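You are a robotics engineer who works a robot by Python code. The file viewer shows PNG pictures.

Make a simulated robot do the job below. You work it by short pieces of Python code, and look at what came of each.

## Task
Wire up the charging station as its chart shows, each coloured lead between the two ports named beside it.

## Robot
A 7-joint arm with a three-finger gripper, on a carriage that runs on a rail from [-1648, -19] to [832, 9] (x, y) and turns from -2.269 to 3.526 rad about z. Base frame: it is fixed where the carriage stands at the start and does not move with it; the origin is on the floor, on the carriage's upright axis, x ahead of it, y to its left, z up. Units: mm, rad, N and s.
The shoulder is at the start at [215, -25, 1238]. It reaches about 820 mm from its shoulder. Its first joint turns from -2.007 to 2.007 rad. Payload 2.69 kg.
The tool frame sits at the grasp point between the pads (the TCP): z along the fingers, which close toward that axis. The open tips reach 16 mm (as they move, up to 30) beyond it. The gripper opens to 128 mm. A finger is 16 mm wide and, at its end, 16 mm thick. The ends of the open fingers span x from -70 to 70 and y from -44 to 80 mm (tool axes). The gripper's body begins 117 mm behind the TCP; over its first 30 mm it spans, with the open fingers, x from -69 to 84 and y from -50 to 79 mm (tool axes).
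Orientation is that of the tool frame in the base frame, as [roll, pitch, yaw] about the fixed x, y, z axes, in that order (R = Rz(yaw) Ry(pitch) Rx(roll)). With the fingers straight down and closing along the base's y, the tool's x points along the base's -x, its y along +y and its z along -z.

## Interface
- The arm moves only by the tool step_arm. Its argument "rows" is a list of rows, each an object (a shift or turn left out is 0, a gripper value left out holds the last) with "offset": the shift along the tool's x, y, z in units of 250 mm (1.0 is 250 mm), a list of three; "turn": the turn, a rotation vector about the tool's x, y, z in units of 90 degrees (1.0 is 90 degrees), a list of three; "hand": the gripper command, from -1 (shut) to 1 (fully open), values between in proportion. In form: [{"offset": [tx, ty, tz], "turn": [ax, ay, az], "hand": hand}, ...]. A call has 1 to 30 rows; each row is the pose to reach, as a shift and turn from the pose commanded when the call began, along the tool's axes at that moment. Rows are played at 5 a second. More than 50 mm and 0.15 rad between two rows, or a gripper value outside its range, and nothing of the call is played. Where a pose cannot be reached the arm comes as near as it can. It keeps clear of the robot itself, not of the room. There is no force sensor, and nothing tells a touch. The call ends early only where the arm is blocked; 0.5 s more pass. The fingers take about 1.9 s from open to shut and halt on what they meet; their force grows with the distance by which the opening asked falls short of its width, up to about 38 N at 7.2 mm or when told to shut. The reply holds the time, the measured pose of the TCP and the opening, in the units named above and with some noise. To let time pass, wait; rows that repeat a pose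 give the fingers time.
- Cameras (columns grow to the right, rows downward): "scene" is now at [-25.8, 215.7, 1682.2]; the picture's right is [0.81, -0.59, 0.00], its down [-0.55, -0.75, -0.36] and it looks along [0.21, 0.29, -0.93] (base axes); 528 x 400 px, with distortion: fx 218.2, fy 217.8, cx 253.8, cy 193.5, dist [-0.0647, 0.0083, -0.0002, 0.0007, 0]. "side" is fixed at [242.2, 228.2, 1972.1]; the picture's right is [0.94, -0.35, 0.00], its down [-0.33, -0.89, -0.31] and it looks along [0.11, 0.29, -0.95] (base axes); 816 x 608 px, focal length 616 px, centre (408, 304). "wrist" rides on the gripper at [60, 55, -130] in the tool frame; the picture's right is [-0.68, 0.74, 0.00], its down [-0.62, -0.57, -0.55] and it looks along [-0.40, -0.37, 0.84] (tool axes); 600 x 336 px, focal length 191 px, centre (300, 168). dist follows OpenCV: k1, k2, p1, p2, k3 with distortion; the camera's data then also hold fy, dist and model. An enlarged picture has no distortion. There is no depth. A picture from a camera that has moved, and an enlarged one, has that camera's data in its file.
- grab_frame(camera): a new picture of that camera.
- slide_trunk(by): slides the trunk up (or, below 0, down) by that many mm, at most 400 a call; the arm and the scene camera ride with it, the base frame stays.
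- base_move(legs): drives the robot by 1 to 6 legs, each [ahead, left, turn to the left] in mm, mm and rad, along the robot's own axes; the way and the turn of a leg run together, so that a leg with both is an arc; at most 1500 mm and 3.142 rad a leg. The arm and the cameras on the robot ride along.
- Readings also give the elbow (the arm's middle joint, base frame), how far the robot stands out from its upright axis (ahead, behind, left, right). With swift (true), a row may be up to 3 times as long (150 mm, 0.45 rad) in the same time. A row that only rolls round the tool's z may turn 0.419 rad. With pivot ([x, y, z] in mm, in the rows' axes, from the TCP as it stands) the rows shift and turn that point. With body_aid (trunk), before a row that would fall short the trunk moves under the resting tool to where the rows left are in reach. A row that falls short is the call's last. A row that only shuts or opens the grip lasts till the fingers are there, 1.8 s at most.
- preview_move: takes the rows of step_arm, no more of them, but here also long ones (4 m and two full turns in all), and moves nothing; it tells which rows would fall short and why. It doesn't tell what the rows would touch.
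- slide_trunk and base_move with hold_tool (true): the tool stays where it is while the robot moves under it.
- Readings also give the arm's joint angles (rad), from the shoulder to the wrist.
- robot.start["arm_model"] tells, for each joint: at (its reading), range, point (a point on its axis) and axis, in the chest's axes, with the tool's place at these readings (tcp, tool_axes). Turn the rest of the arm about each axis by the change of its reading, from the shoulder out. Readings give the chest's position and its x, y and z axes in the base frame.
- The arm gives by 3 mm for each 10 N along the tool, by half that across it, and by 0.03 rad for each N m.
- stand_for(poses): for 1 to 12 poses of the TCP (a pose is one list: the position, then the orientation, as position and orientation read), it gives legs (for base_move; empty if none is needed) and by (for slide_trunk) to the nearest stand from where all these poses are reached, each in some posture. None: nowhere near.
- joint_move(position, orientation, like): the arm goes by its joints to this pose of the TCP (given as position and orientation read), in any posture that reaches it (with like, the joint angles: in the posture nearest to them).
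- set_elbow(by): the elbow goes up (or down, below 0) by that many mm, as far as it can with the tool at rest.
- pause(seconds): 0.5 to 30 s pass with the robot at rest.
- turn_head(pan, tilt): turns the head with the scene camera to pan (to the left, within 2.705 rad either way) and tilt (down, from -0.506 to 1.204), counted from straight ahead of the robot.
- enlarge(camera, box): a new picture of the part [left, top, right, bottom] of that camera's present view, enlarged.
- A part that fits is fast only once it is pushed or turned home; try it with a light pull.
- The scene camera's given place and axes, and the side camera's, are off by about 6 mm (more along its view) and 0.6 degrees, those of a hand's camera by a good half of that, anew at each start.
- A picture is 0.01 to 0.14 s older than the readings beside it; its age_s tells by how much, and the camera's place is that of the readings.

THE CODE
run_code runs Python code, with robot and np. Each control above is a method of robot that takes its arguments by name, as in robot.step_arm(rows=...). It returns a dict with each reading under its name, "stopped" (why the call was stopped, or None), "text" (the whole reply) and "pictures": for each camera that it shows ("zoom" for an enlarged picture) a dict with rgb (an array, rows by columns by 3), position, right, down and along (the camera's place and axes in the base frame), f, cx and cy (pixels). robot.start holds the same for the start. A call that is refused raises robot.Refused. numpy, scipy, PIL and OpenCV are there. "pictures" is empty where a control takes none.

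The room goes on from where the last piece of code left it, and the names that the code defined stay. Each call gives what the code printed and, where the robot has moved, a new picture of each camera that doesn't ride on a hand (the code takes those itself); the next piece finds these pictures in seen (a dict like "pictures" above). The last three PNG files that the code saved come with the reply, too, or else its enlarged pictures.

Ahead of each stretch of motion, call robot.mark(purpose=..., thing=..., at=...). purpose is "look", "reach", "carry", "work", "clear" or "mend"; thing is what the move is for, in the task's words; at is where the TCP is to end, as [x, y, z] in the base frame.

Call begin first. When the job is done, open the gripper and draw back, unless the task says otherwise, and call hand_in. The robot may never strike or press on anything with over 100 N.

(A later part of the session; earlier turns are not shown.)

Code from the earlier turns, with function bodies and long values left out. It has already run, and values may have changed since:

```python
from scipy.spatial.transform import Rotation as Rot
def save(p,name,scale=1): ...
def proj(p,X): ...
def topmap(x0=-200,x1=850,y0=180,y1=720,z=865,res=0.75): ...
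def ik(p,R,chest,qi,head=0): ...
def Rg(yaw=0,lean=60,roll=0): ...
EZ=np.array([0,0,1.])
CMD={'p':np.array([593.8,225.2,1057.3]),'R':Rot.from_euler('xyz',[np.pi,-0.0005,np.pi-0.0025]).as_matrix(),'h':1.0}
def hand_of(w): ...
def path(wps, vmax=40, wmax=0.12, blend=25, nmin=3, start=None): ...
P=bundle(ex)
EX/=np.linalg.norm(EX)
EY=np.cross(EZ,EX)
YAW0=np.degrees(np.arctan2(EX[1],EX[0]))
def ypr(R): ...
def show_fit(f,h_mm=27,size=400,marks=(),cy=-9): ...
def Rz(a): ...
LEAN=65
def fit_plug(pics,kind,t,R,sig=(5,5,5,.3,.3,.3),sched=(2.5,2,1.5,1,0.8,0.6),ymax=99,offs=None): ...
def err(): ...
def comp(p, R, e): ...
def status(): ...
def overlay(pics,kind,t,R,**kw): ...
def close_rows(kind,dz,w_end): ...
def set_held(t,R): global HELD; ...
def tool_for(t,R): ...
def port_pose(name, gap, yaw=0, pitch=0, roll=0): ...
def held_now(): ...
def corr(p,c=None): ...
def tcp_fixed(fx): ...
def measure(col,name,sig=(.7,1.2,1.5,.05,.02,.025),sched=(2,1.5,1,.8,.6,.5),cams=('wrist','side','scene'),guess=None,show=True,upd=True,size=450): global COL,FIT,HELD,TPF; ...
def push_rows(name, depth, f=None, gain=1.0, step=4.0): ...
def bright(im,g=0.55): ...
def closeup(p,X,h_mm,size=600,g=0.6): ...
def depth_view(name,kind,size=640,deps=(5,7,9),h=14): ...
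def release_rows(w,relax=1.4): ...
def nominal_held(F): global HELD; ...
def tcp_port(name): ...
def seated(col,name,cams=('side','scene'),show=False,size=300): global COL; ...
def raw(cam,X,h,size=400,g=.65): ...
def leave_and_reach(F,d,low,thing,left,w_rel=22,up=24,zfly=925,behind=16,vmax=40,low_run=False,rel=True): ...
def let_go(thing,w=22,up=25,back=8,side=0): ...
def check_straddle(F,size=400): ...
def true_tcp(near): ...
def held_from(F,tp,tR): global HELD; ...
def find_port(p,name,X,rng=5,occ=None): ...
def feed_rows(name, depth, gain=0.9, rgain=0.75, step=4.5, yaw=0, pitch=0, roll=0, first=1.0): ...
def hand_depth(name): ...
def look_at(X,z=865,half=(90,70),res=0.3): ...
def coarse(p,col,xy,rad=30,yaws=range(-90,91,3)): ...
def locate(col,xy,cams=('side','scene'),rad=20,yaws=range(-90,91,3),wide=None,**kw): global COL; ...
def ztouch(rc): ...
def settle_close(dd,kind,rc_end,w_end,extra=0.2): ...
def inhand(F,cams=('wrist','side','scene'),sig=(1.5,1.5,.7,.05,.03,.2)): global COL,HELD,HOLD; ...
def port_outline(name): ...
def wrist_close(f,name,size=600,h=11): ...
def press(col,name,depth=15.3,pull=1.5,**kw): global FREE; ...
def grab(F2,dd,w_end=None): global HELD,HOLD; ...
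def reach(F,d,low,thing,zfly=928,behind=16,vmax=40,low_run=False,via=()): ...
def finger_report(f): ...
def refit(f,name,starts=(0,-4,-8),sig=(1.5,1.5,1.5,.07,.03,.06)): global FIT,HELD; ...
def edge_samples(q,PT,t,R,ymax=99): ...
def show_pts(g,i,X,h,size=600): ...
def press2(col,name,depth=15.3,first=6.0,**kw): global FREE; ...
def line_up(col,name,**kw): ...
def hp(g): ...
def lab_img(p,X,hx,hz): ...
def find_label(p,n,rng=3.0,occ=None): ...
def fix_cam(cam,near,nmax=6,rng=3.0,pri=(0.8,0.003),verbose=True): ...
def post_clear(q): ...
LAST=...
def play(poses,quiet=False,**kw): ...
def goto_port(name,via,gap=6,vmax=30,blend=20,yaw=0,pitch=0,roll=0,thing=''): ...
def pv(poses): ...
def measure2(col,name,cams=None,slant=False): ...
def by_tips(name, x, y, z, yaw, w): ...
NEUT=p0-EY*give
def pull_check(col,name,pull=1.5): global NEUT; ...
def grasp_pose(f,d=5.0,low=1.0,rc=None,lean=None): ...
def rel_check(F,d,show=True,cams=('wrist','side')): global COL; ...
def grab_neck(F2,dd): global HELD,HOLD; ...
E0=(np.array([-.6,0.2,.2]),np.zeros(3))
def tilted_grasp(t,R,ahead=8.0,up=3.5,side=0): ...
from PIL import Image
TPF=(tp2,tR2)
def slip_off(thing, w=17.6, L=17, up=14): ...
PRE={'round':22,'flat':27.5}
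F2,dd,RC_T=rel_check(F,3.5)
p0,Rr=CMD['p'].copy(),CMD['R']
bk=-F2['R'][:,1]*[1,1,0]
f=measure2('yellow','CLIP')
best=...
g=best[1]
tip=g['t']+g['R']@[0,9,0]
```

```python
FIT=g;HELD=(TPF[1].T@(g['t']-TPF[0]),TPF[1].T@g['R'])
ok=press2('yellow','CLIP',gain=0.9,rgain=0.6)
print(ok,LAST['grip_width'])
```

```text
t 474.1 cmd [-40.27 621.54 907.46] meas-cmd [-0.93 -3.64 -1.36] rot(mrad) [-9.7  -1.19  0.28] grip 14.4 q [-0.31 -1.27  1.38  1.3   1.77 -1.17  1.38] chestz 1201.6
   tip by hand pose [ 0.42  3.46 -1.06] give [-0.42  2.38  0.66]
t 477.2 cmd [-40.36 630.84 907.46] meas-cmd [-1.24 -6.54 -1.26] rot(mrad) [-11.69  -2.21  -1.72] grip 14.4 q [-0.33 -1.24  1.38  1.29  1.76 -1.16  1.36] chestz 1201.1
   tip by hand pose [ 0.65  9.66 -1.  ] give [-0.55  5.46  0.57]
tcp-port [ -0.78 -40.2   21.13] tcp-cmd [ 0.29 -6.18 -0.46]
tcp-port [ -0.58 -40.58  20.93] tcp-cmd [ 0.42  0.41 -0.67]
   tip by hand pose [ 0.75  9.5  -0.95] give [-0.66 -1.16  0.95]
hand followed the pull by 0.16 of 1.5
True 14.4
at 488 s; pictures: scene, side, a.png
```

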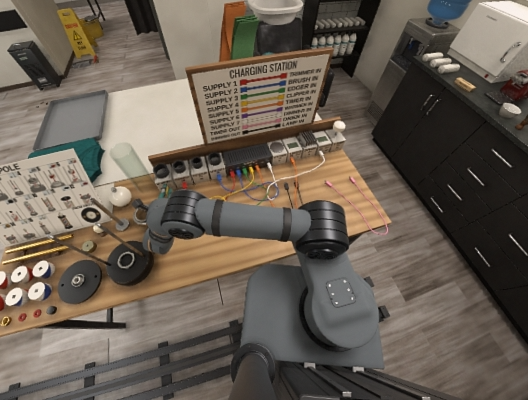

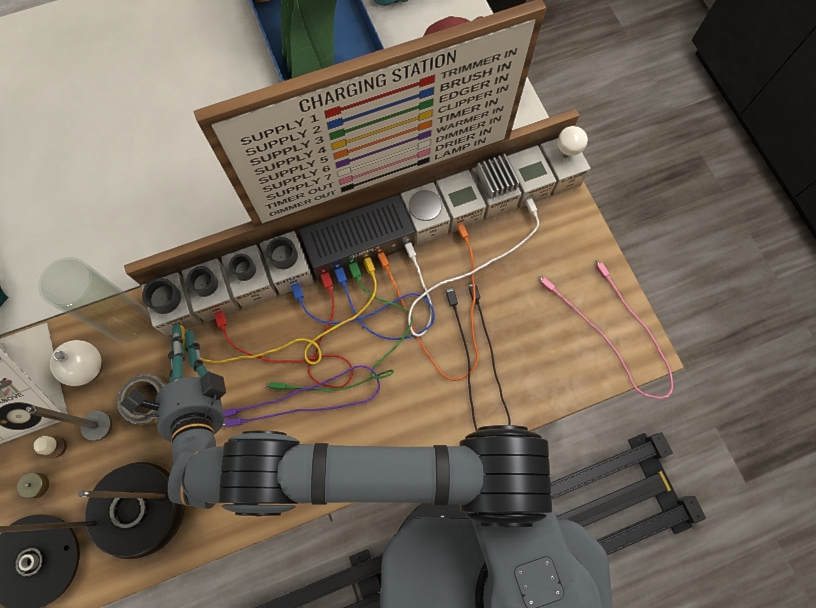

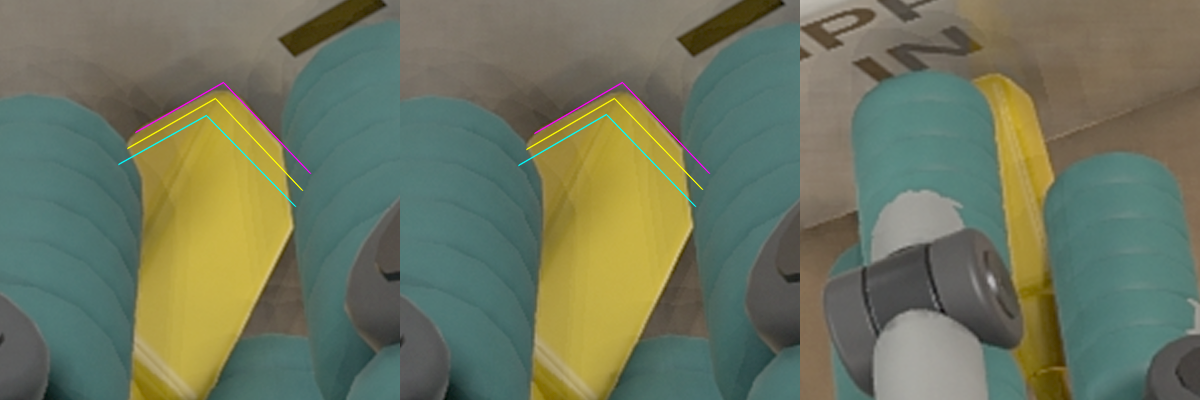

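```python
save(topmap(z=863,y0=250),'b.png')
save(np.hstack([raw('side',np.array([95,505,865.]),45),raw('scene',np.array([95,505,865.]),45),raw('side',np.array([260,460,865.]),70)]),'c.png')
w=robot.grab_frame(camera='wrist')
Image.fromarray(w['pictures']['wrist']['rgb']).resize((1200,672)).save('a.png')
```

```text
at 494 s; pictures: b.png, c.png, a.png
```

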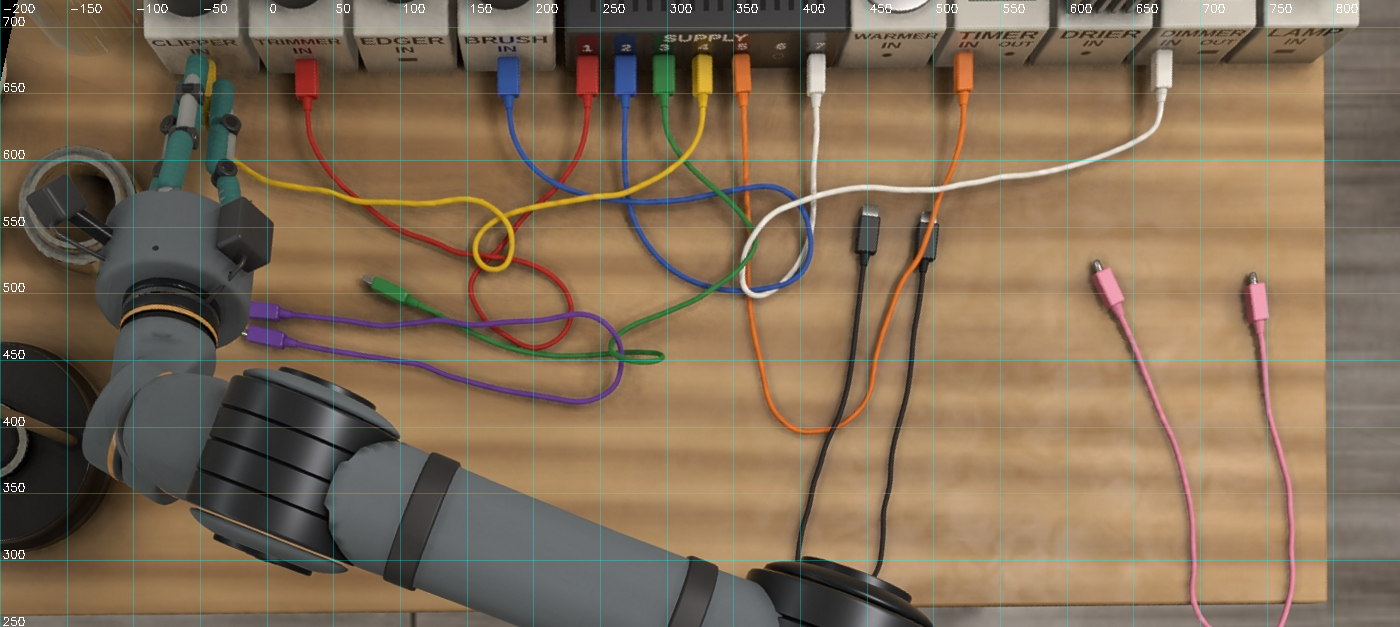

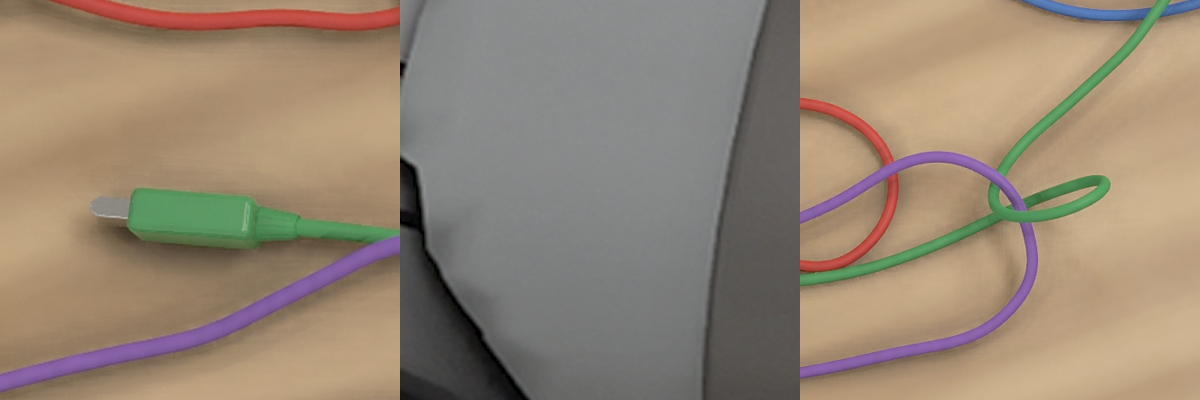

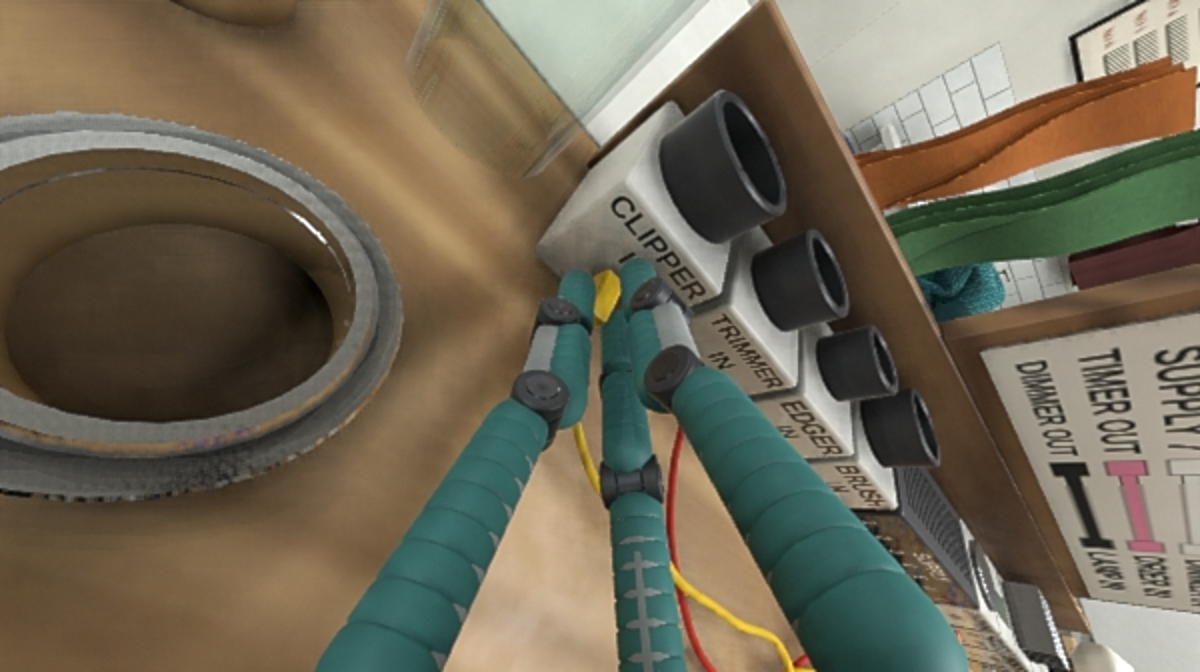

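```python
save(raw('side',np.array([0,478,865.]),50),'c.png')
Fa=locate('purple',[-14,470],cams=('side',),rad=8,yaws=range(60,111,2));
Fb=locate('purple',[-19,488],cams=('side',),rad=6,yaws=range(70,111,2));
save(np.hstack([show_fit(Fa,35,450),show_fit(Fb,35,450)]),'a.png')
```

```text
purple coarse 1.35 [-13.5 470.5] 76 fit [-13.09 469.58 865.71] [78.49 -0.03  0.88] [123] 0.2
purple coarse 1.27 [-13. 488.] 82 fit [-11.35 486.94 865.71] [83.96  0.    0.64] [97] 0.21
at 500 s; pictures: c.png, a.png
```

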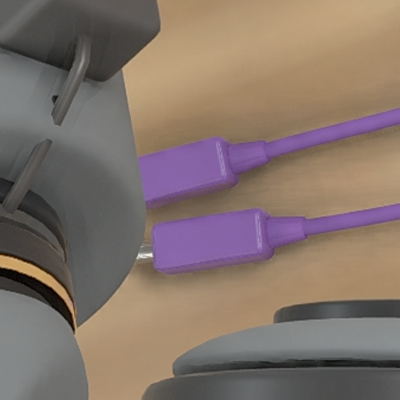

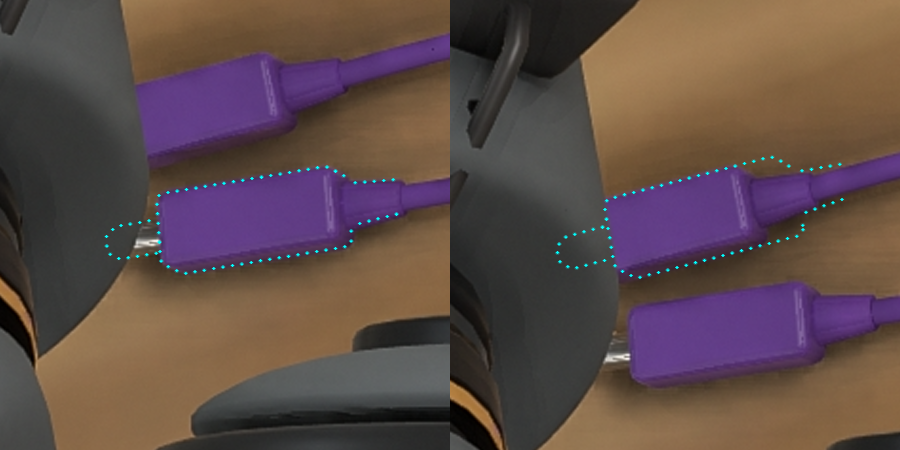

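```python
COL='purple'
F=fit_plug(Fb['pics'],'round',Fb['t']+Fb['R']@[0,6,0],Fb['R'],sig=(3,3,.2,.01,.01,.15),sched=(2,1.5,1,.8,.6),ymax=-10);F['col']='purple'
print(F['t'],ypr(F['R']),F['n'],F['err']);save(show_fit(F,35,450),'a.png')
PRE['round']=21
gp,gR=grasp_pose(F,3.5,1.6,rc=18.5);a,b=comp(gp,gR,E0);bk=-F['R'][:,1]*[1,1,0];h=hand_of(21)
st=(NEUT+[0,-12,27],CMD['R'],h)
pp=path([(np.array([0,560,950.]),Rg(25,LEAN),h),(np.r_[(a+bk*32)[:2],925],b,h),(a+bk*22+[0,0,2],b,h),(a,b,h)],vmax=36,blend=12,start=st)
print(len(pp),pv(pp))
q=np.array(LAST['joint angles']);ch=np.array(LAST['chest position'])
for p,R,h_ in pp[::3]+pp[-1:]:
    q,e=ik(p,R,ch,q,1.196);print(p.round(),q.round(2),round(post_clear(q)),np.round(e,1))
```

```text
[-16.85 487.4  865.71] [84.41 -0.04  1.1 ] [74] 0.1856958200893116
17 every row is in reach
[-38. 611. 935.] [-0.26 -1.34  1.29  1.39  1.77 -1.18  1.38] 278 0.0
[-12. 576. 945.] [ 0.04 -1.62  1.17  1.71  1.33 -1.15  1.64] 285 0.1
[ 12. 542. 945.] [ 0.28 -1.71  1.12  1.97  0.75 -1.29  1.91] 306 0.1
[ 31. 515. 936.] [ 0.4  -1.56  1.14  2.05  0.18 -1.4   1.96] 336 0.0
[ 50. 488. 927.] [ 0.41 -1.32  1.18  1.97 -0.44 -1.35  1.94] 347 0.1
[ 30. 483. 890.] [ 0.33 -1.24  1.32  1.81 -0.56 -1.33  1.96] 343 0.0
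[ 24. 483. 889.] [ 0.31 -1.25  1.32  1.8  -0.55 -1.32  1.96] 343 0.0
at 502 s; pictures: scene, side, a.png
```

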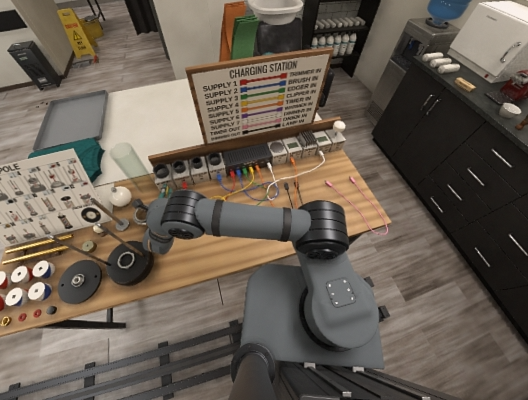

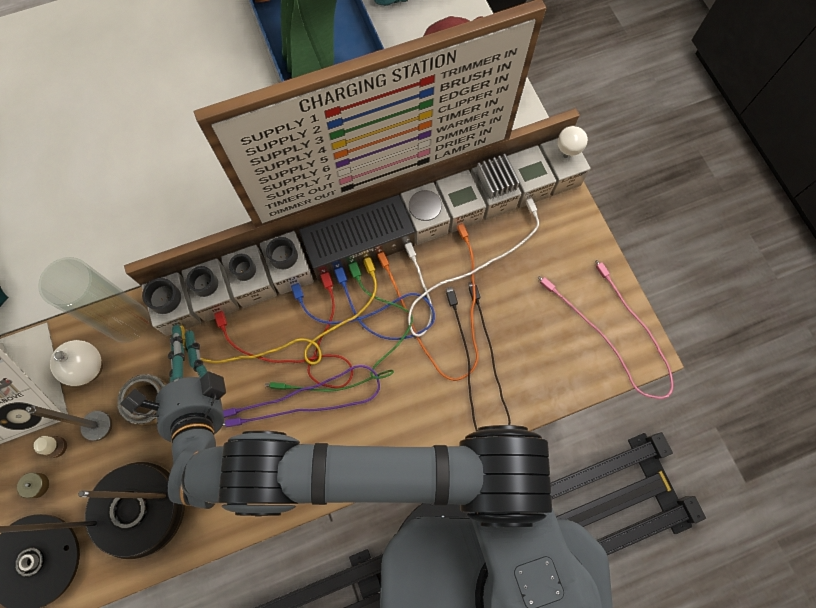

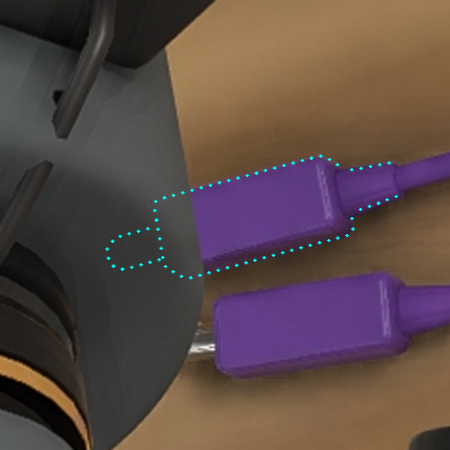

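```python
let_go('yellow lead, second plug',w=21,up=27,back=12);HOLD=None
r=reach(F,3.5,1.6,'purple lead, first plug',zfly=925,behind=22,vmax=36,low_run=True,via=[(np.array([0,560,950.]),Rg(25,LEAN),hand_of(21))])
F2,dd,RC_T=rel_check(F,3.5)
save(seated('yellow','CLIP',cams=('side',),size=400),'b.png')
```

```text
t 507.9 cmd [ 23.99 483.26 889.08] meas-cmd [ 0.51 -0.56  0.32] rot(mrad) [-0.59  4.21  0.3 ] grip 20.5 q [ 0.37 -1.31  1.32  1.76 -0.57 -1.3   1.99] chestz 1201.7
plug [-17.32 488.89 865.69] moved [-0.48  1.49 -0.02] 85.6 [122] 0.07 | shift wanted [-1.81  3.01 -1.73] hand yaw err 1.1 | tcp-cmd [ 0.8  -0.5   0.22]
yellow CLIP front face - port [-0.02 -0.84  0.01] ypr [ -0.55  -0.15 -11.22] [88] 0.15
at 508 s; pictures: scene, side, a.png, b.png
```

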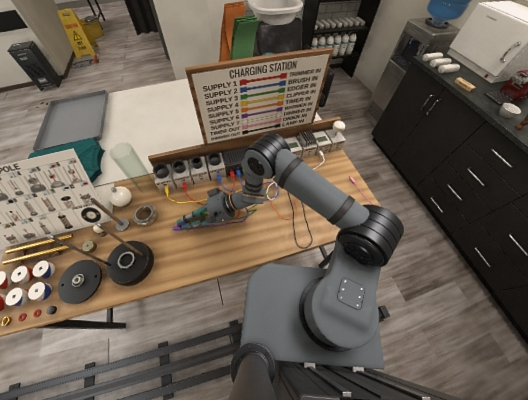

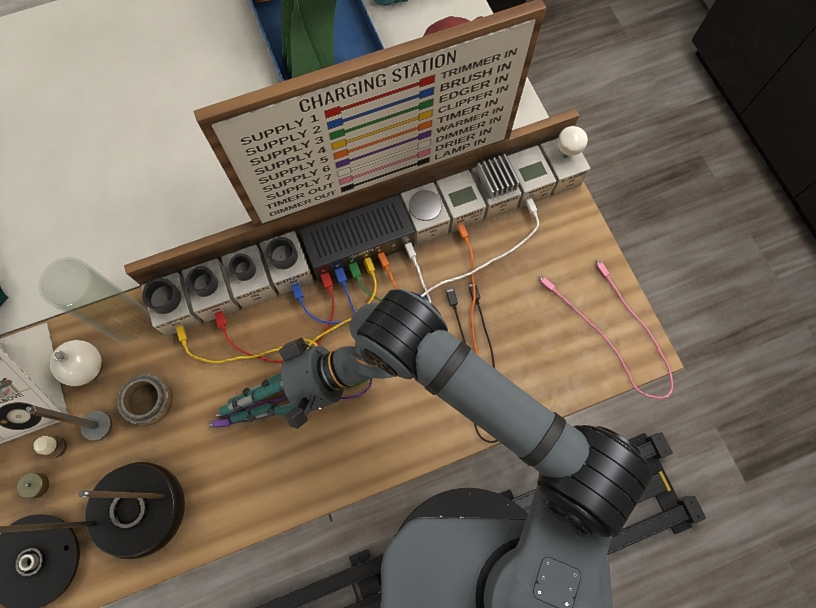

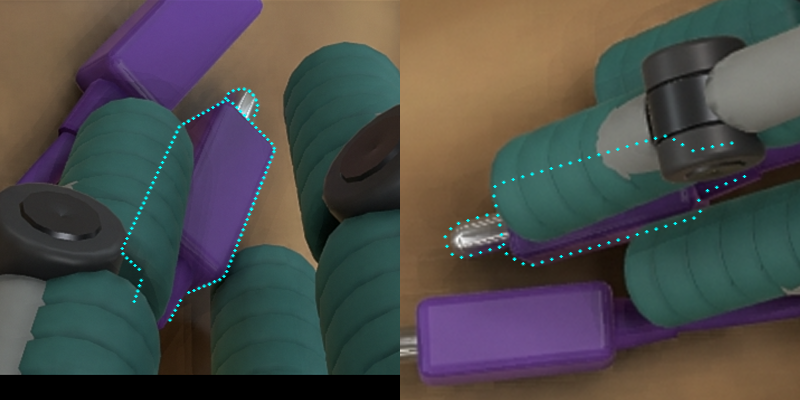

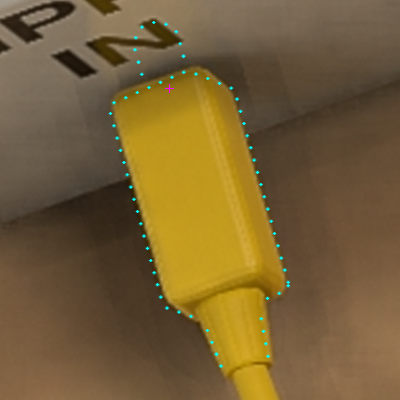

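```python
grab(F2,dd*[.65,.8,1])
print(LAST['grip_width'])
assert 13.5<LAST['grip_width']<15.5
p0,Rr=CMD['p'].copy(),CMD['R']
r=goto_port('S6',lambda a,b:[(p0+[8,0,40],Rr),(np.array([140,530,975.]),Rg(45,LEAN)),(np.array([320,572,972.]),b),(a-EY*16+[0,0,22],b)],gap=6.5,blend=20,vmax=34,thing='purple lead, first plug')
print(LAST['grip_width'])
f=measure2('purple','S6');finger_report(f)
save(topmap(z=863,y0=250),'b.png')
```

```text
t 513.6 cmd [ 22.81 485.67 886.27] meas-cmd [-0.81 -0.87  1.23] rot(mrad) [-2.58  4.4  -0.7 ] grip 14.3 q [ 0.36 -1.31  1.33  1.75 -0.57 -1.29  1.99] chestz 1200.6
held [-0.3  -2.16 46.2 ]
14.3
t 519.3 cmd [380.99 612.19 907.16] meas-cmd [0.31 0.21 1.04] rot(mrad) [-1.86 -1.02 -0.91] grip 14.3 q [ 0.95 -1.76  1.24  2.04  0.83 -1.49  2.06] chestz 1201.7
14.3
wrist fix [ 0.04 -0.2  -0.02 -0.01  2.04  0.45] [('S6', 0.85), ('s6*', 0.96), ('s5*', 0.96), ('s4*', 0.95), ('warm*', 0.99), ('s2*', 0.98), ('tin*', 0.95), ('tout*', 0.9)] res/sigma 0.6
tip-port (x,y,z) [ 0.23 -7.74  0.22] ypr [ 1.88  0.04 -0.38] [95, 22] 0.13 | in hand [-0.54 -2.8  45.18] [ 1.91  0.15 -0.34] | tcp-cmd [-0.35  0.2   0.65]
0 tip-port [ 0.24 -7.79  0.28] ypr [ 2.17  0.4  -0.8 ] [88, 20] 0.091
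-3 tip-port [ 0.25 -7.76  0.24] ypr [ 2.16  0.29 -0.71] [89, 21] 0.088
in hand [-0.6  -2.83 45.18] [ 2.2   0.4  -0.67]
   left finger end from rear face centre [-14.3   11.35   2.69]
   right finger end from rear face centre [11.92 10.35  2.39]
   upper finger end from rear face centre [-0.59 20.59 23.06]
at 527 s; pictures: scene, side, a.png, b.png
```

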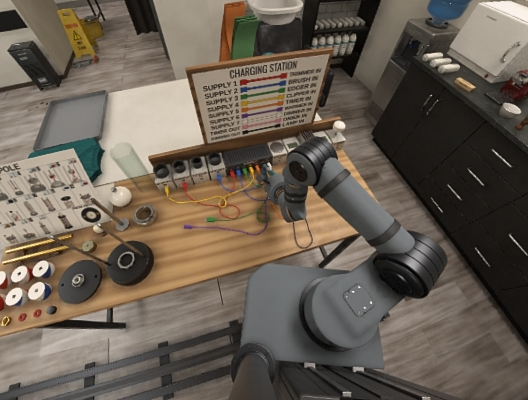

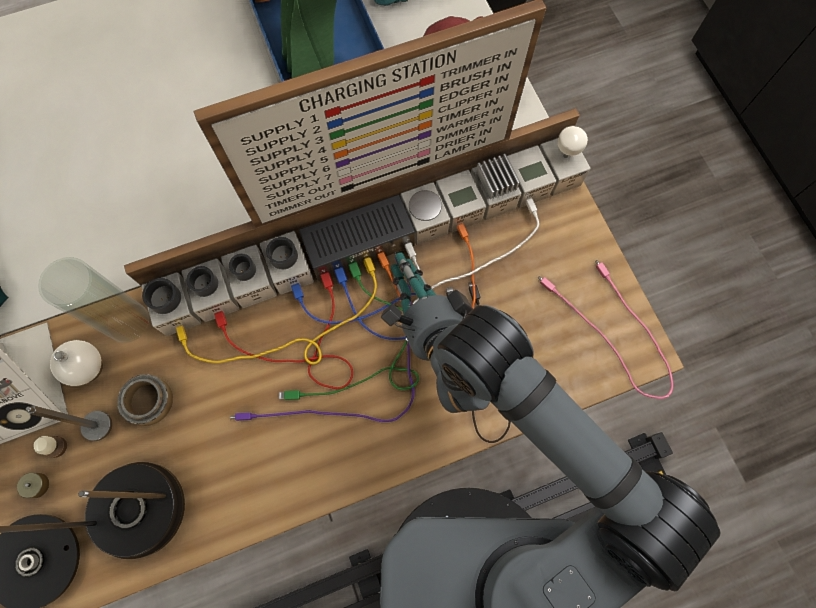

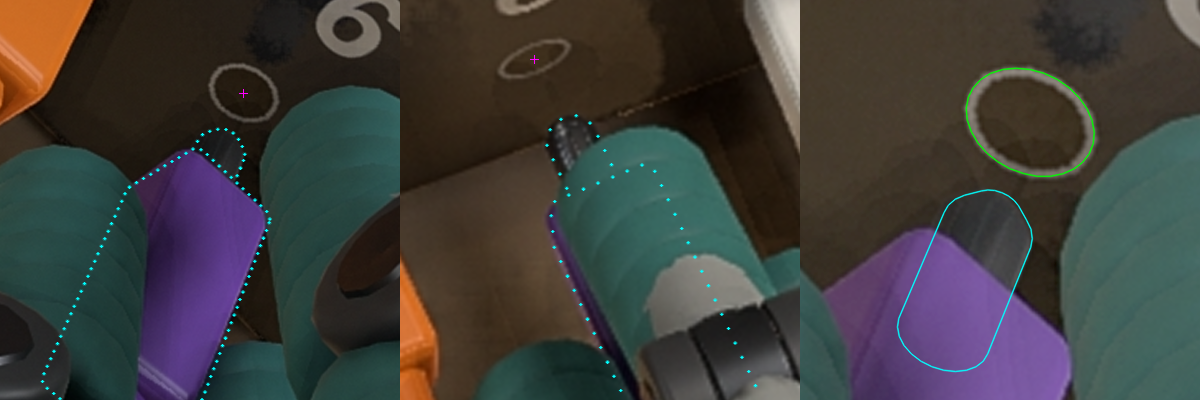

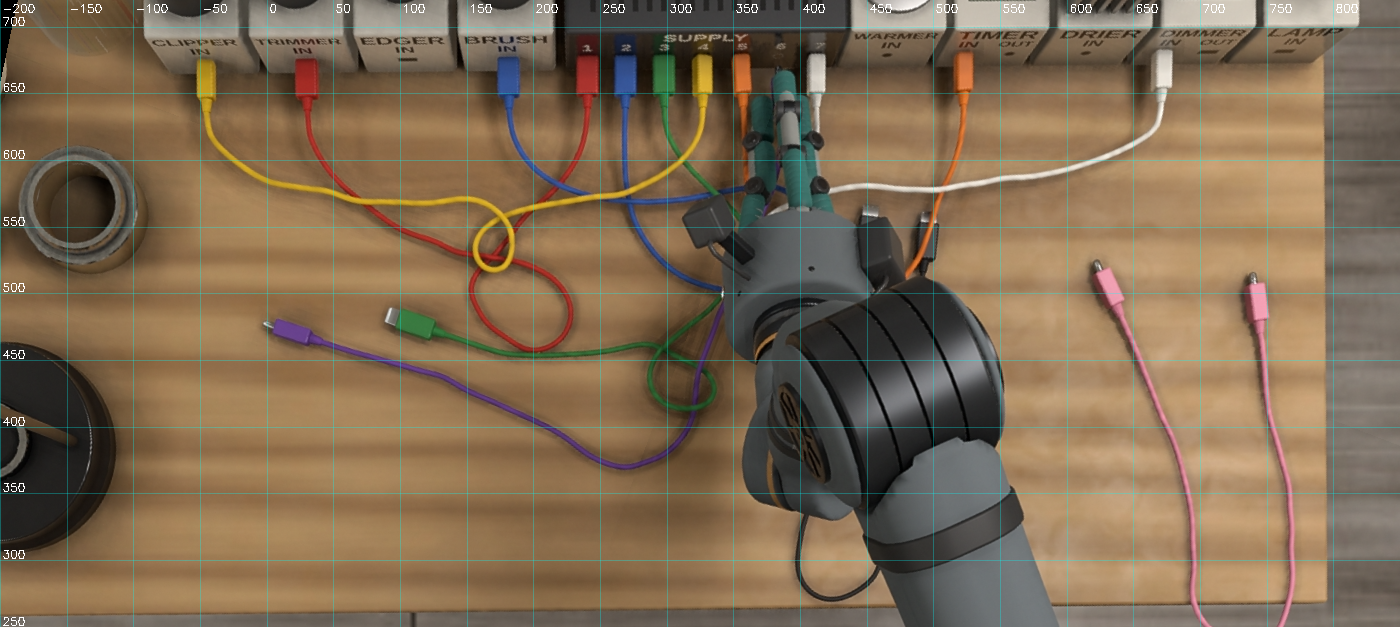

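```python
ok=press2('purple','S6',gain=0.8,rgain=0.3)
print(ok,LAST['grip_width'])
```

```text
t 527.9 cmd [380.1  625.98 907.05] meas-cmd [-1.8  -3.98 -0.25] rot(mrad) [-5.31 -1.99  2.41] grip 14.3 q [ 0.92 -1.72  1.24  2.    0.82 -1.44  2.03] chestz 1201.5
   tip by hand pose [-0.82  2.84 -0.71] give [0.66 3.09 0.58]
t 532.3 cmd [380.02 635.28 907.05] meas-cmd [-1.62 -6.28  0.15] rot(mrad) [-9.31 -1.    6.41] grip 14.3 q [ 0.9  -1.7   1.23  1.99  0.81 -1.42  2.01] chestz 1201.5
   tip by hand pose [-0.36  8.98 -0.68] give [0.16 6.18 0.39]
tcp-port [ -0.98 -39.54  21.45] tcp-cmd [-0.48 -5.97  0.28]
tcp-port [ -1.01 -40.14  20.94] tcp-cmd [-0.57  1.1  -0.23]
   tip by hand pose [-0.32  8.65 -0.45] give [ 0.26 -0.88  0.81]
hand followed the pull by 0.33 of 1.5
True 14.3
at 548 s; pictures: scene, side, a.png
```

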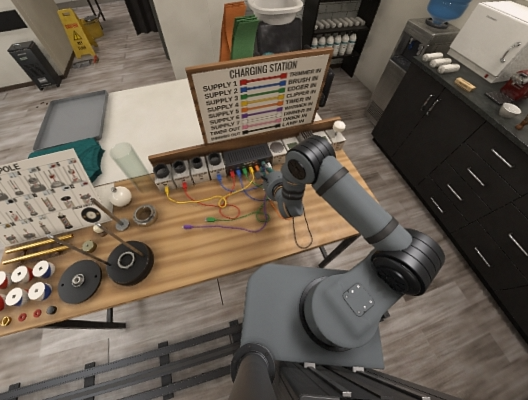

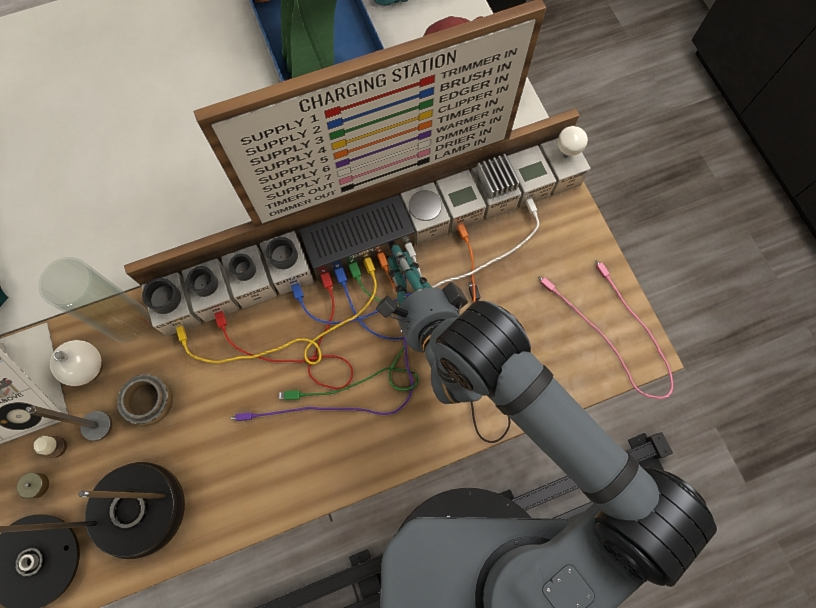

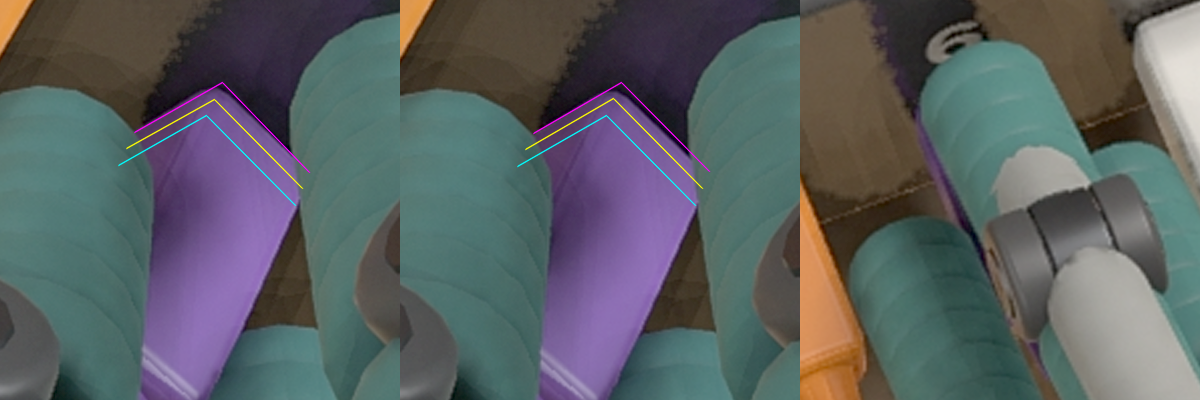

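```python
F=locate('green',[100,482],cams=('side',),rad=15,yaws=range(55,101,2),tilt=.04,zs=.6)
save(np.hstack([show_fit(F,35,400),raw('side',F['t']+F['R']@[0,-12,0],28),raw('scene',F['t']+F['R']@[0,-12,0],28)]),'a.png')
F=locate('green',F['t'][:2],cams=('side',),rad=2,yaws=range(int(ypr(F['R'])[0])-2,int(ypr(F['R'])[0])+3))
save(topmap(z=863,y0=250),'b.png')
```

```text
green coarse 1.33 [ 99. 481.] 71 fit [ 98.72 481.   864.54] [71.25  2.05 -0.07] [161] 0.08
green coarse 1.33 [ 98.72 481.  ] 71 fit [ 98.82 480.98 864.5 ] [70.95  0.18 -0.02] [161] 0.08
at 556 s; pictures: a.png, b.png
```

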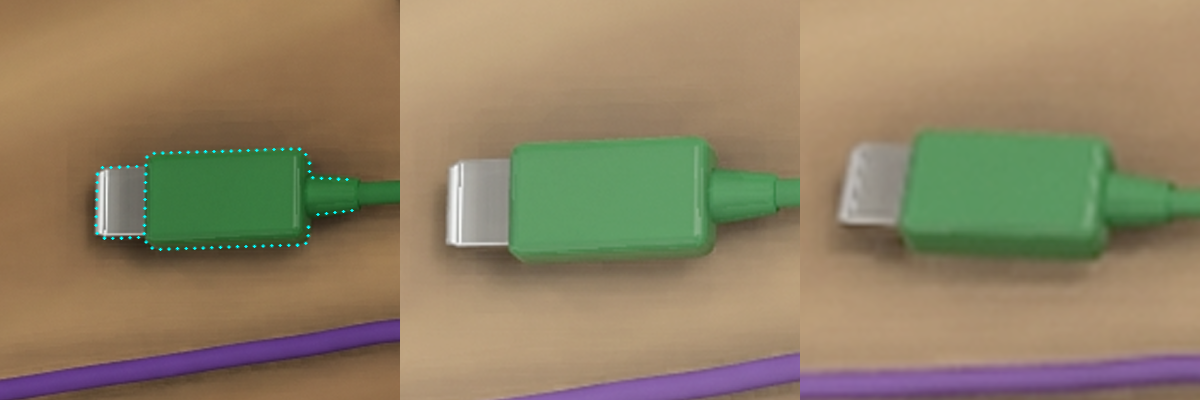

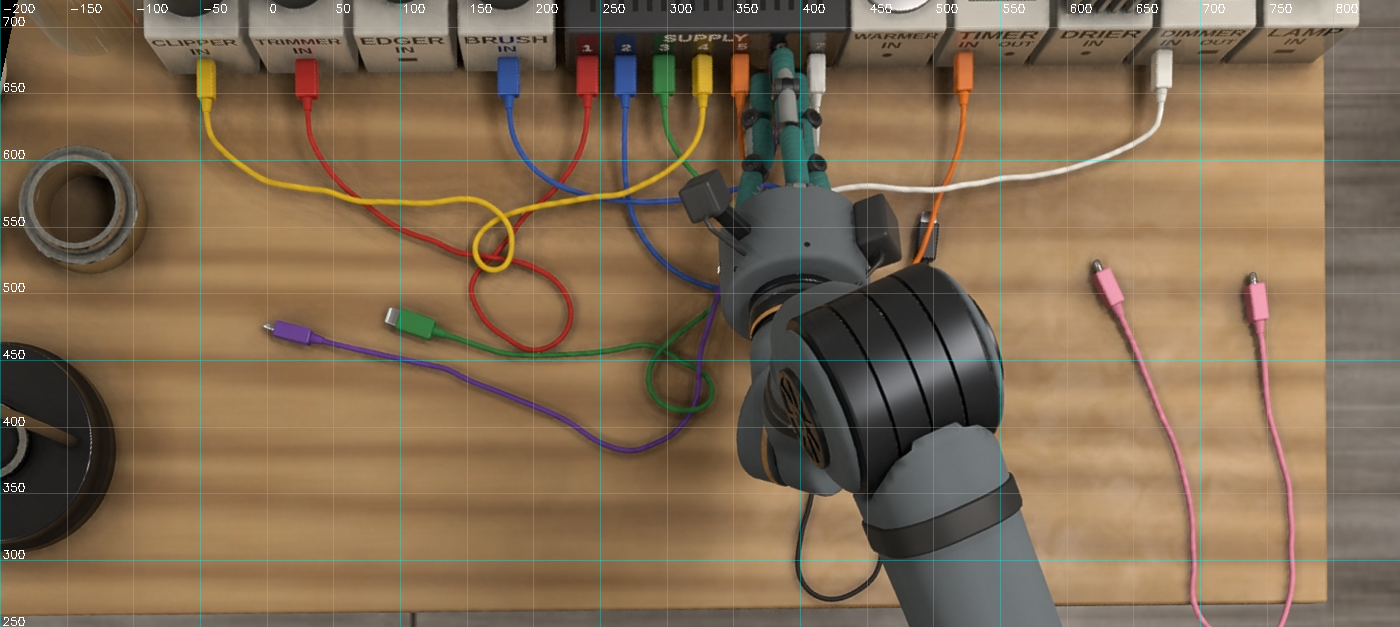

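```python
slip_off('purple lead, first plug',w=17.6,L=20,up=16);HOLD=None
r=reach(F,2.5,1.6,'green lead, second plug',zfly=940,behind=8,vmax=36,low_run=False,via=[(np.array([300,568,968.]),Rg(22,LEAN),hand_of(27.5))])
F2,dd,RC_T=rel_check(F,2.5)
save(np.hstack([seated('purple','S6',cams=('side',)),seated('white','S7',cams=('side',)),seated('orange','S5',cams=('side',))]),'b.png')
```

```text
t 561.6 cmd [138.36 467.34 890.55] meas-cmd [-0.56 -0.24 -1.15] rot(mrad) [ 1.35  3.9  -2.68] grip 27.0 q [ 0.71 -1.51  1.32  2.03 -0.31 -1.52  1.86] chestz 1204.5
plug [ 98.37 481.05 864.5 ] moved [-0.45  0.07 -0.  ] 71.3 [173] 0.04 | shift wanted [-0.24  1.24 -0.57] hand yaw err 0.6 | tcp-cmd [-0.72 -0.73 -0.94]
purple S6 front face - port [-0.04 -0.7  -0.01] ypr [-0.81  0.1   7.65] [82] 0.07
white S7 front face - port [-0.02 -1.37 -0.  ] ypr [ 0.06 -0.01 10.16] [83] 0.07
orange S5 front face - port [-0.2  -0.96 -0.02] ypr [-2.32  0.23 15.09] [84] 0.18
at 562 s; pictures: scene, side, a.png, b.png
```

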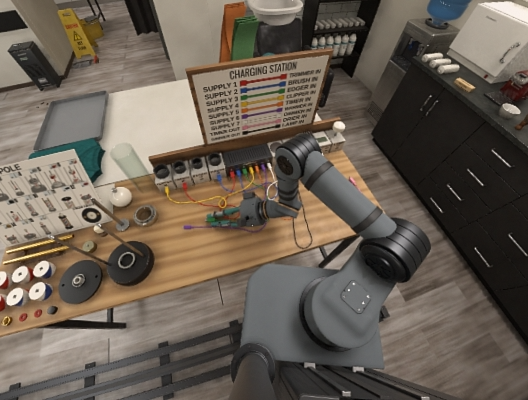

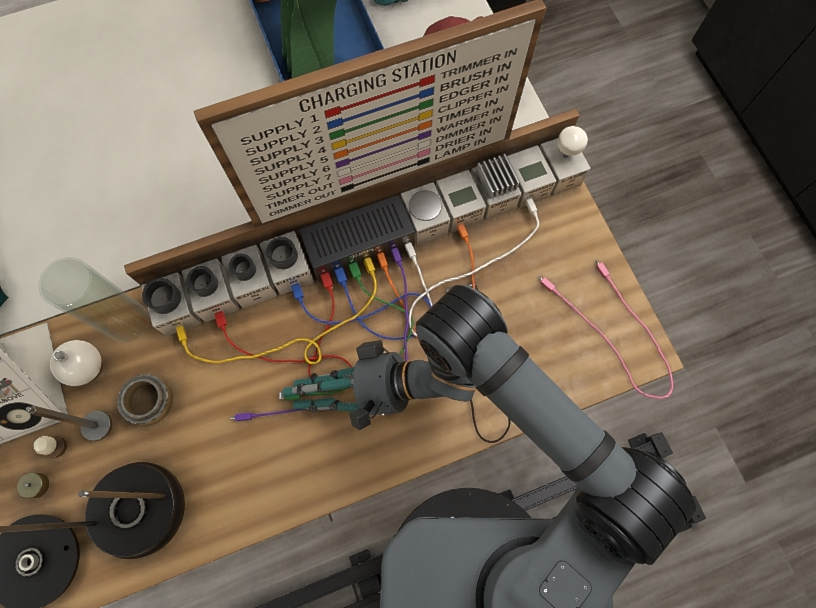

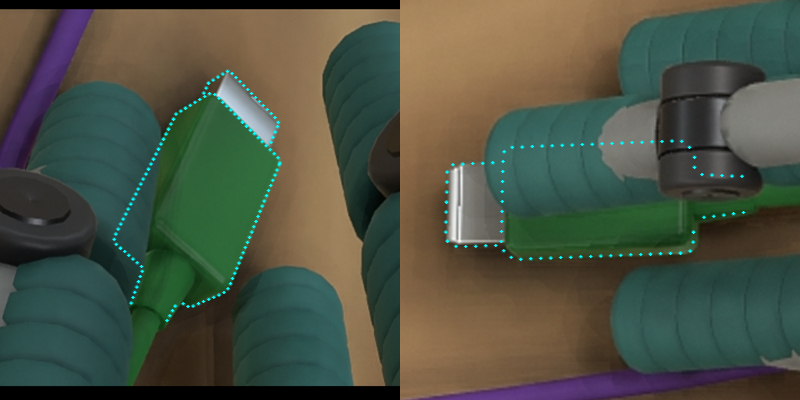

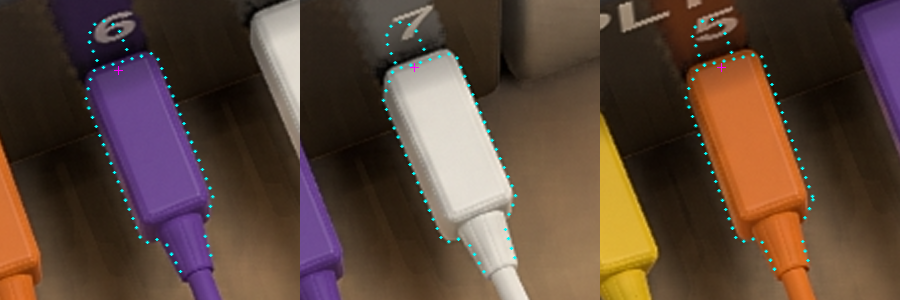

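```python
grab(F2,dd*[.6,.6,1])
print(LAST['grip_width'])
assert 18<LAST['grip_width']<20.2
p0,Rr=CMD['p'].copy(),CMD['R']
r=goto_port('EDG',lambda a,b:[(p0+[0,0,40],Rr),(np.array([108,550,962.]),Rg(15,LEAN)),(a-EY*12+[0,0,20],b)],gap=6.5,blend=20,vmax=30,thing='green lead, second plug')
print(LAST['grip_width'])
f=measure2('green','EDG');finger_report(f)
```

```text
t 562.5 cmd [138.21 468.08 888.16] meas-cmd [-0.71  0.52 -1.26] rot(mrad) [-0.25  2.34 -3.68] grip 19.0 q [ 0.71 -1.5   1.32  2.02 -0.32 -1.52  1.86] chestz 1204.5
held [-0.3  -3.77 47.31]
19.0
t 567.6 cmd [109.23 609.29 909.09] meas-cmd [-1.53  0.41 -2.09] rot(mrad) [-2.86 -1.03 -0.91] grip 19.0 q [ 0.29 -1.76  1.31  1.58  1.54 -1.21  1.64] chestz 1204.5
19.0
wrist fix [ 0.61 -0.25 -0.14  0.32  2.05 -1.05] [('EDG', 0.92), ('edg*', 0.96), ('bru*', 0.97), ('trim*', 0.96), ('s1*', 0.94), ('s2*', 0.93), ('s3*', 0.91), ('s4*', 0.92)] res/sigma 1.5
tip-port (x,y,z) [ 0.84 -6.38 -0.5 ] ypr [-0.72 -1.49 -0.31] [142, 44] 0.06 | in hand [-0.46 -3.15 46.89] [-0.55 -1.35 -0.28] | tcp-cmd [-0.17  0.51 -0.7 ]
0 tip-port [ 0.89 -6.37 -0.53] ypr [-0.88 -1.65 -0.62] [137, 45] 0.046
-3 tip-port [ 0.9  -6.35 -0.57] ypr [-0.91 -1.74 -0.67] [137, 45] 0.045
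in hand [-0.48 -3.17 46.94] [-0.73 -1.61 -0.64]
   left finger end from rear face centre [-15.38   8.6    2.05]
   right finger end from rear face centre [14.93  8.99  1.72]
   upper finger end from rear face centre [-0.1  19.21 25.98]
at 571 s; pictures: scene, side, a.png
```

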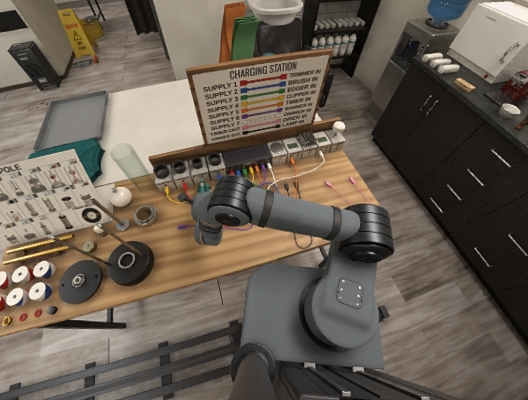

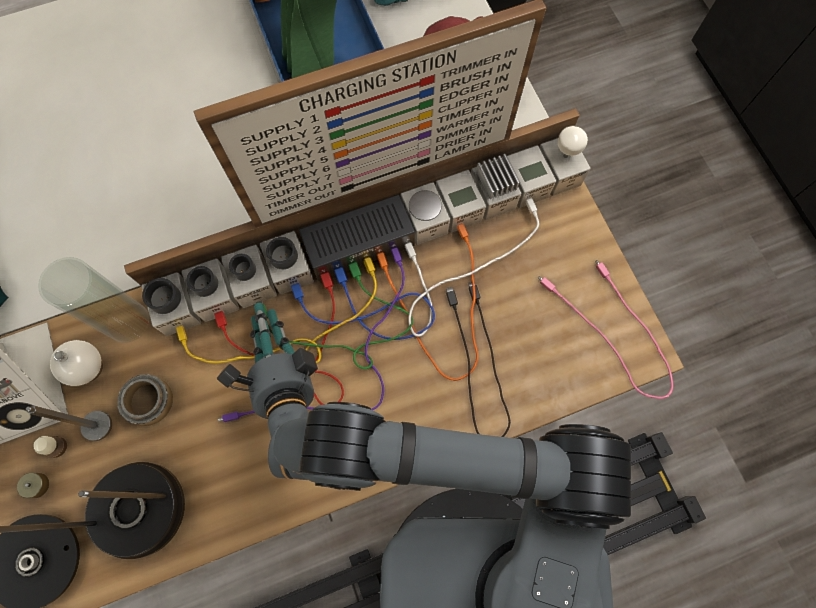

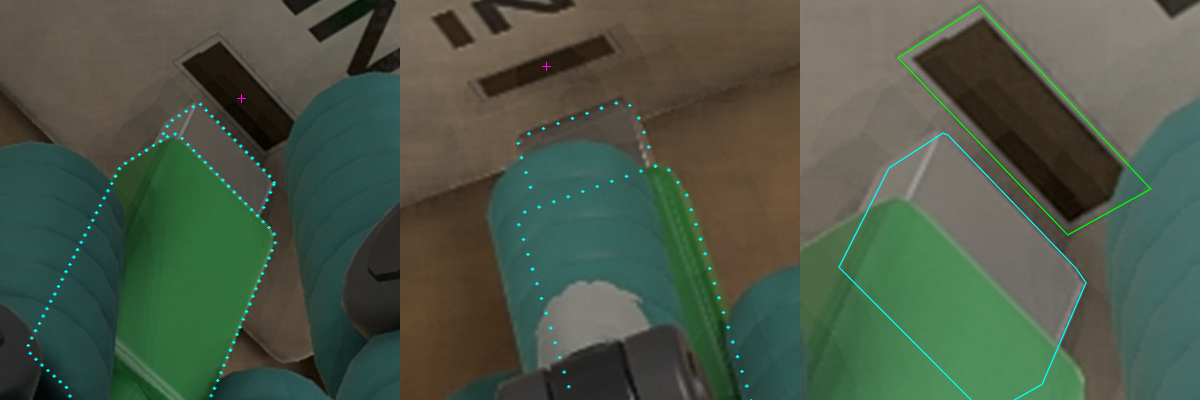

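```python
ok=press2('green','EDG',gain=0.8,rgain=0.6)
print(ok,LAST['grip_width'])
```

```text
t 572.5 cmd [109.03 621.22 908.62] meas-cmd [-1.23 -2.82 -0.72] rot(mrad) [-7.14 -4.88 -1.36] grip 19.0 q [ 0.29 -1.74  1.33  1.56  1.51 -1.21  1.64] chestz 1204.4
   tip by hand pose [-0.01  2.88  0.27] give [ 0.25  2.99 -0.66]
t 574.7 cmd [108.94 630.52 908.62] meas-cmd [-1.44 -6.72 -0.12] rot(mrad) [-11.14  -4.96  -1.34] grip 19.0 q [ 0.28 -1.72  1.33  1.54  1.5  -1.2   1.63] chestz 1204.0
   tip by hand pose [-0.3   8.7   0.27] give [ 0.61  6.49 -0.65]
tcp-port [ -0.62 -41.74  22.7 ] tcp-cmd [-0.78 -5.98 -0.05]
tcp-port [ -0.43 -41.55  22.16] tcp-cmd [-0.66  2.19 -0.58]
   tip by hand pose [-0.29  8.95  0.07] give [ 0.49 -1.61 -0.14]
hand followed the pull by -0.25 of 1.5
True 19.0
at 581 s; pictures: scene, side, a.png
```

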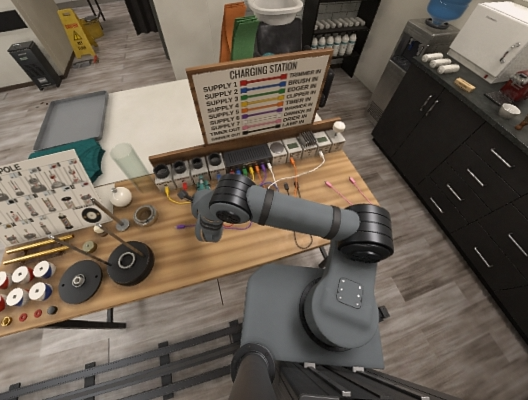

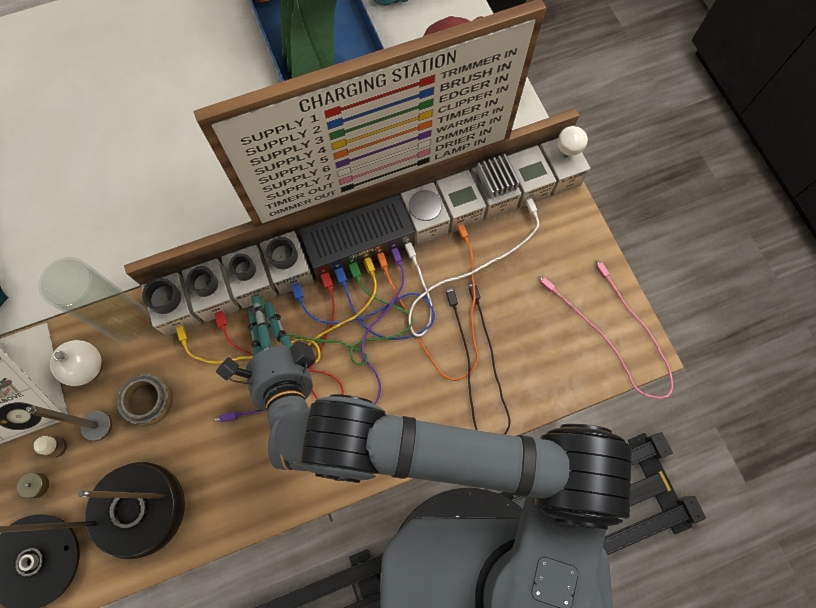

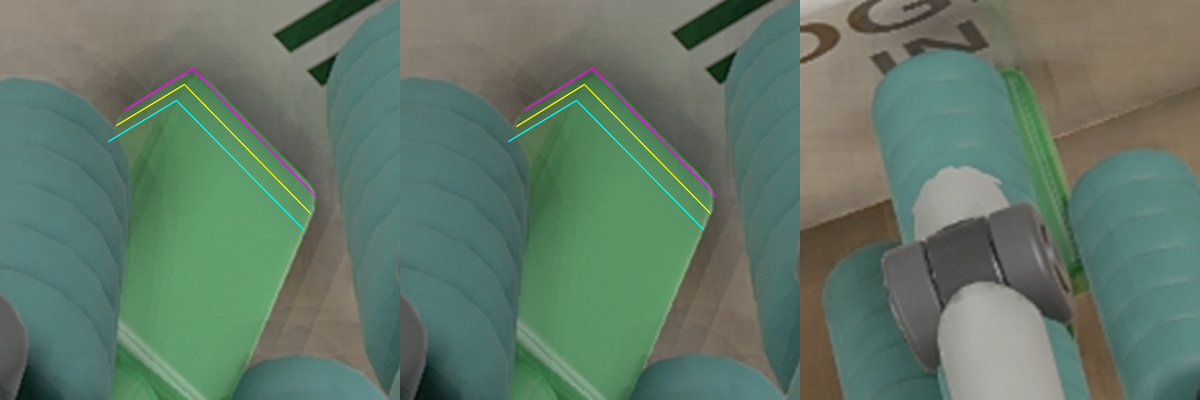

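```python
F=locate('purple',[-20,476],cams=('side',),rad=15,yaws=range(55,101,2),tilt=.04,zs=.6)
save(np.hstack([show_fit(F,35,400),raw('side',np.array([290,490,870.]),60),raw('scene',F['t']+F['R']@[0,-12,0],28)]),'a.png')
F=locate('purple',F['t'][:2],cams=('side',),rad=2,yaws=range(int(ypr(F['R'])[0])-2,int(ypr(F['R'])[0])+3))
save(topmap(z=863,y0=250),'b.png')
```

```text
purple coarse 1.33 [-20.  481.5] 81 fit [-19.87 481.47 865.78] [81.56  0.02  4.56] [143] 0.09
purple coarse 1.34 [-19.87 481.47] 81 fit [-19.9  481.53 865.72] [81.64  0.02  0.87] [143] 0.2
at 588 s; pictures: a.png, b.png
```

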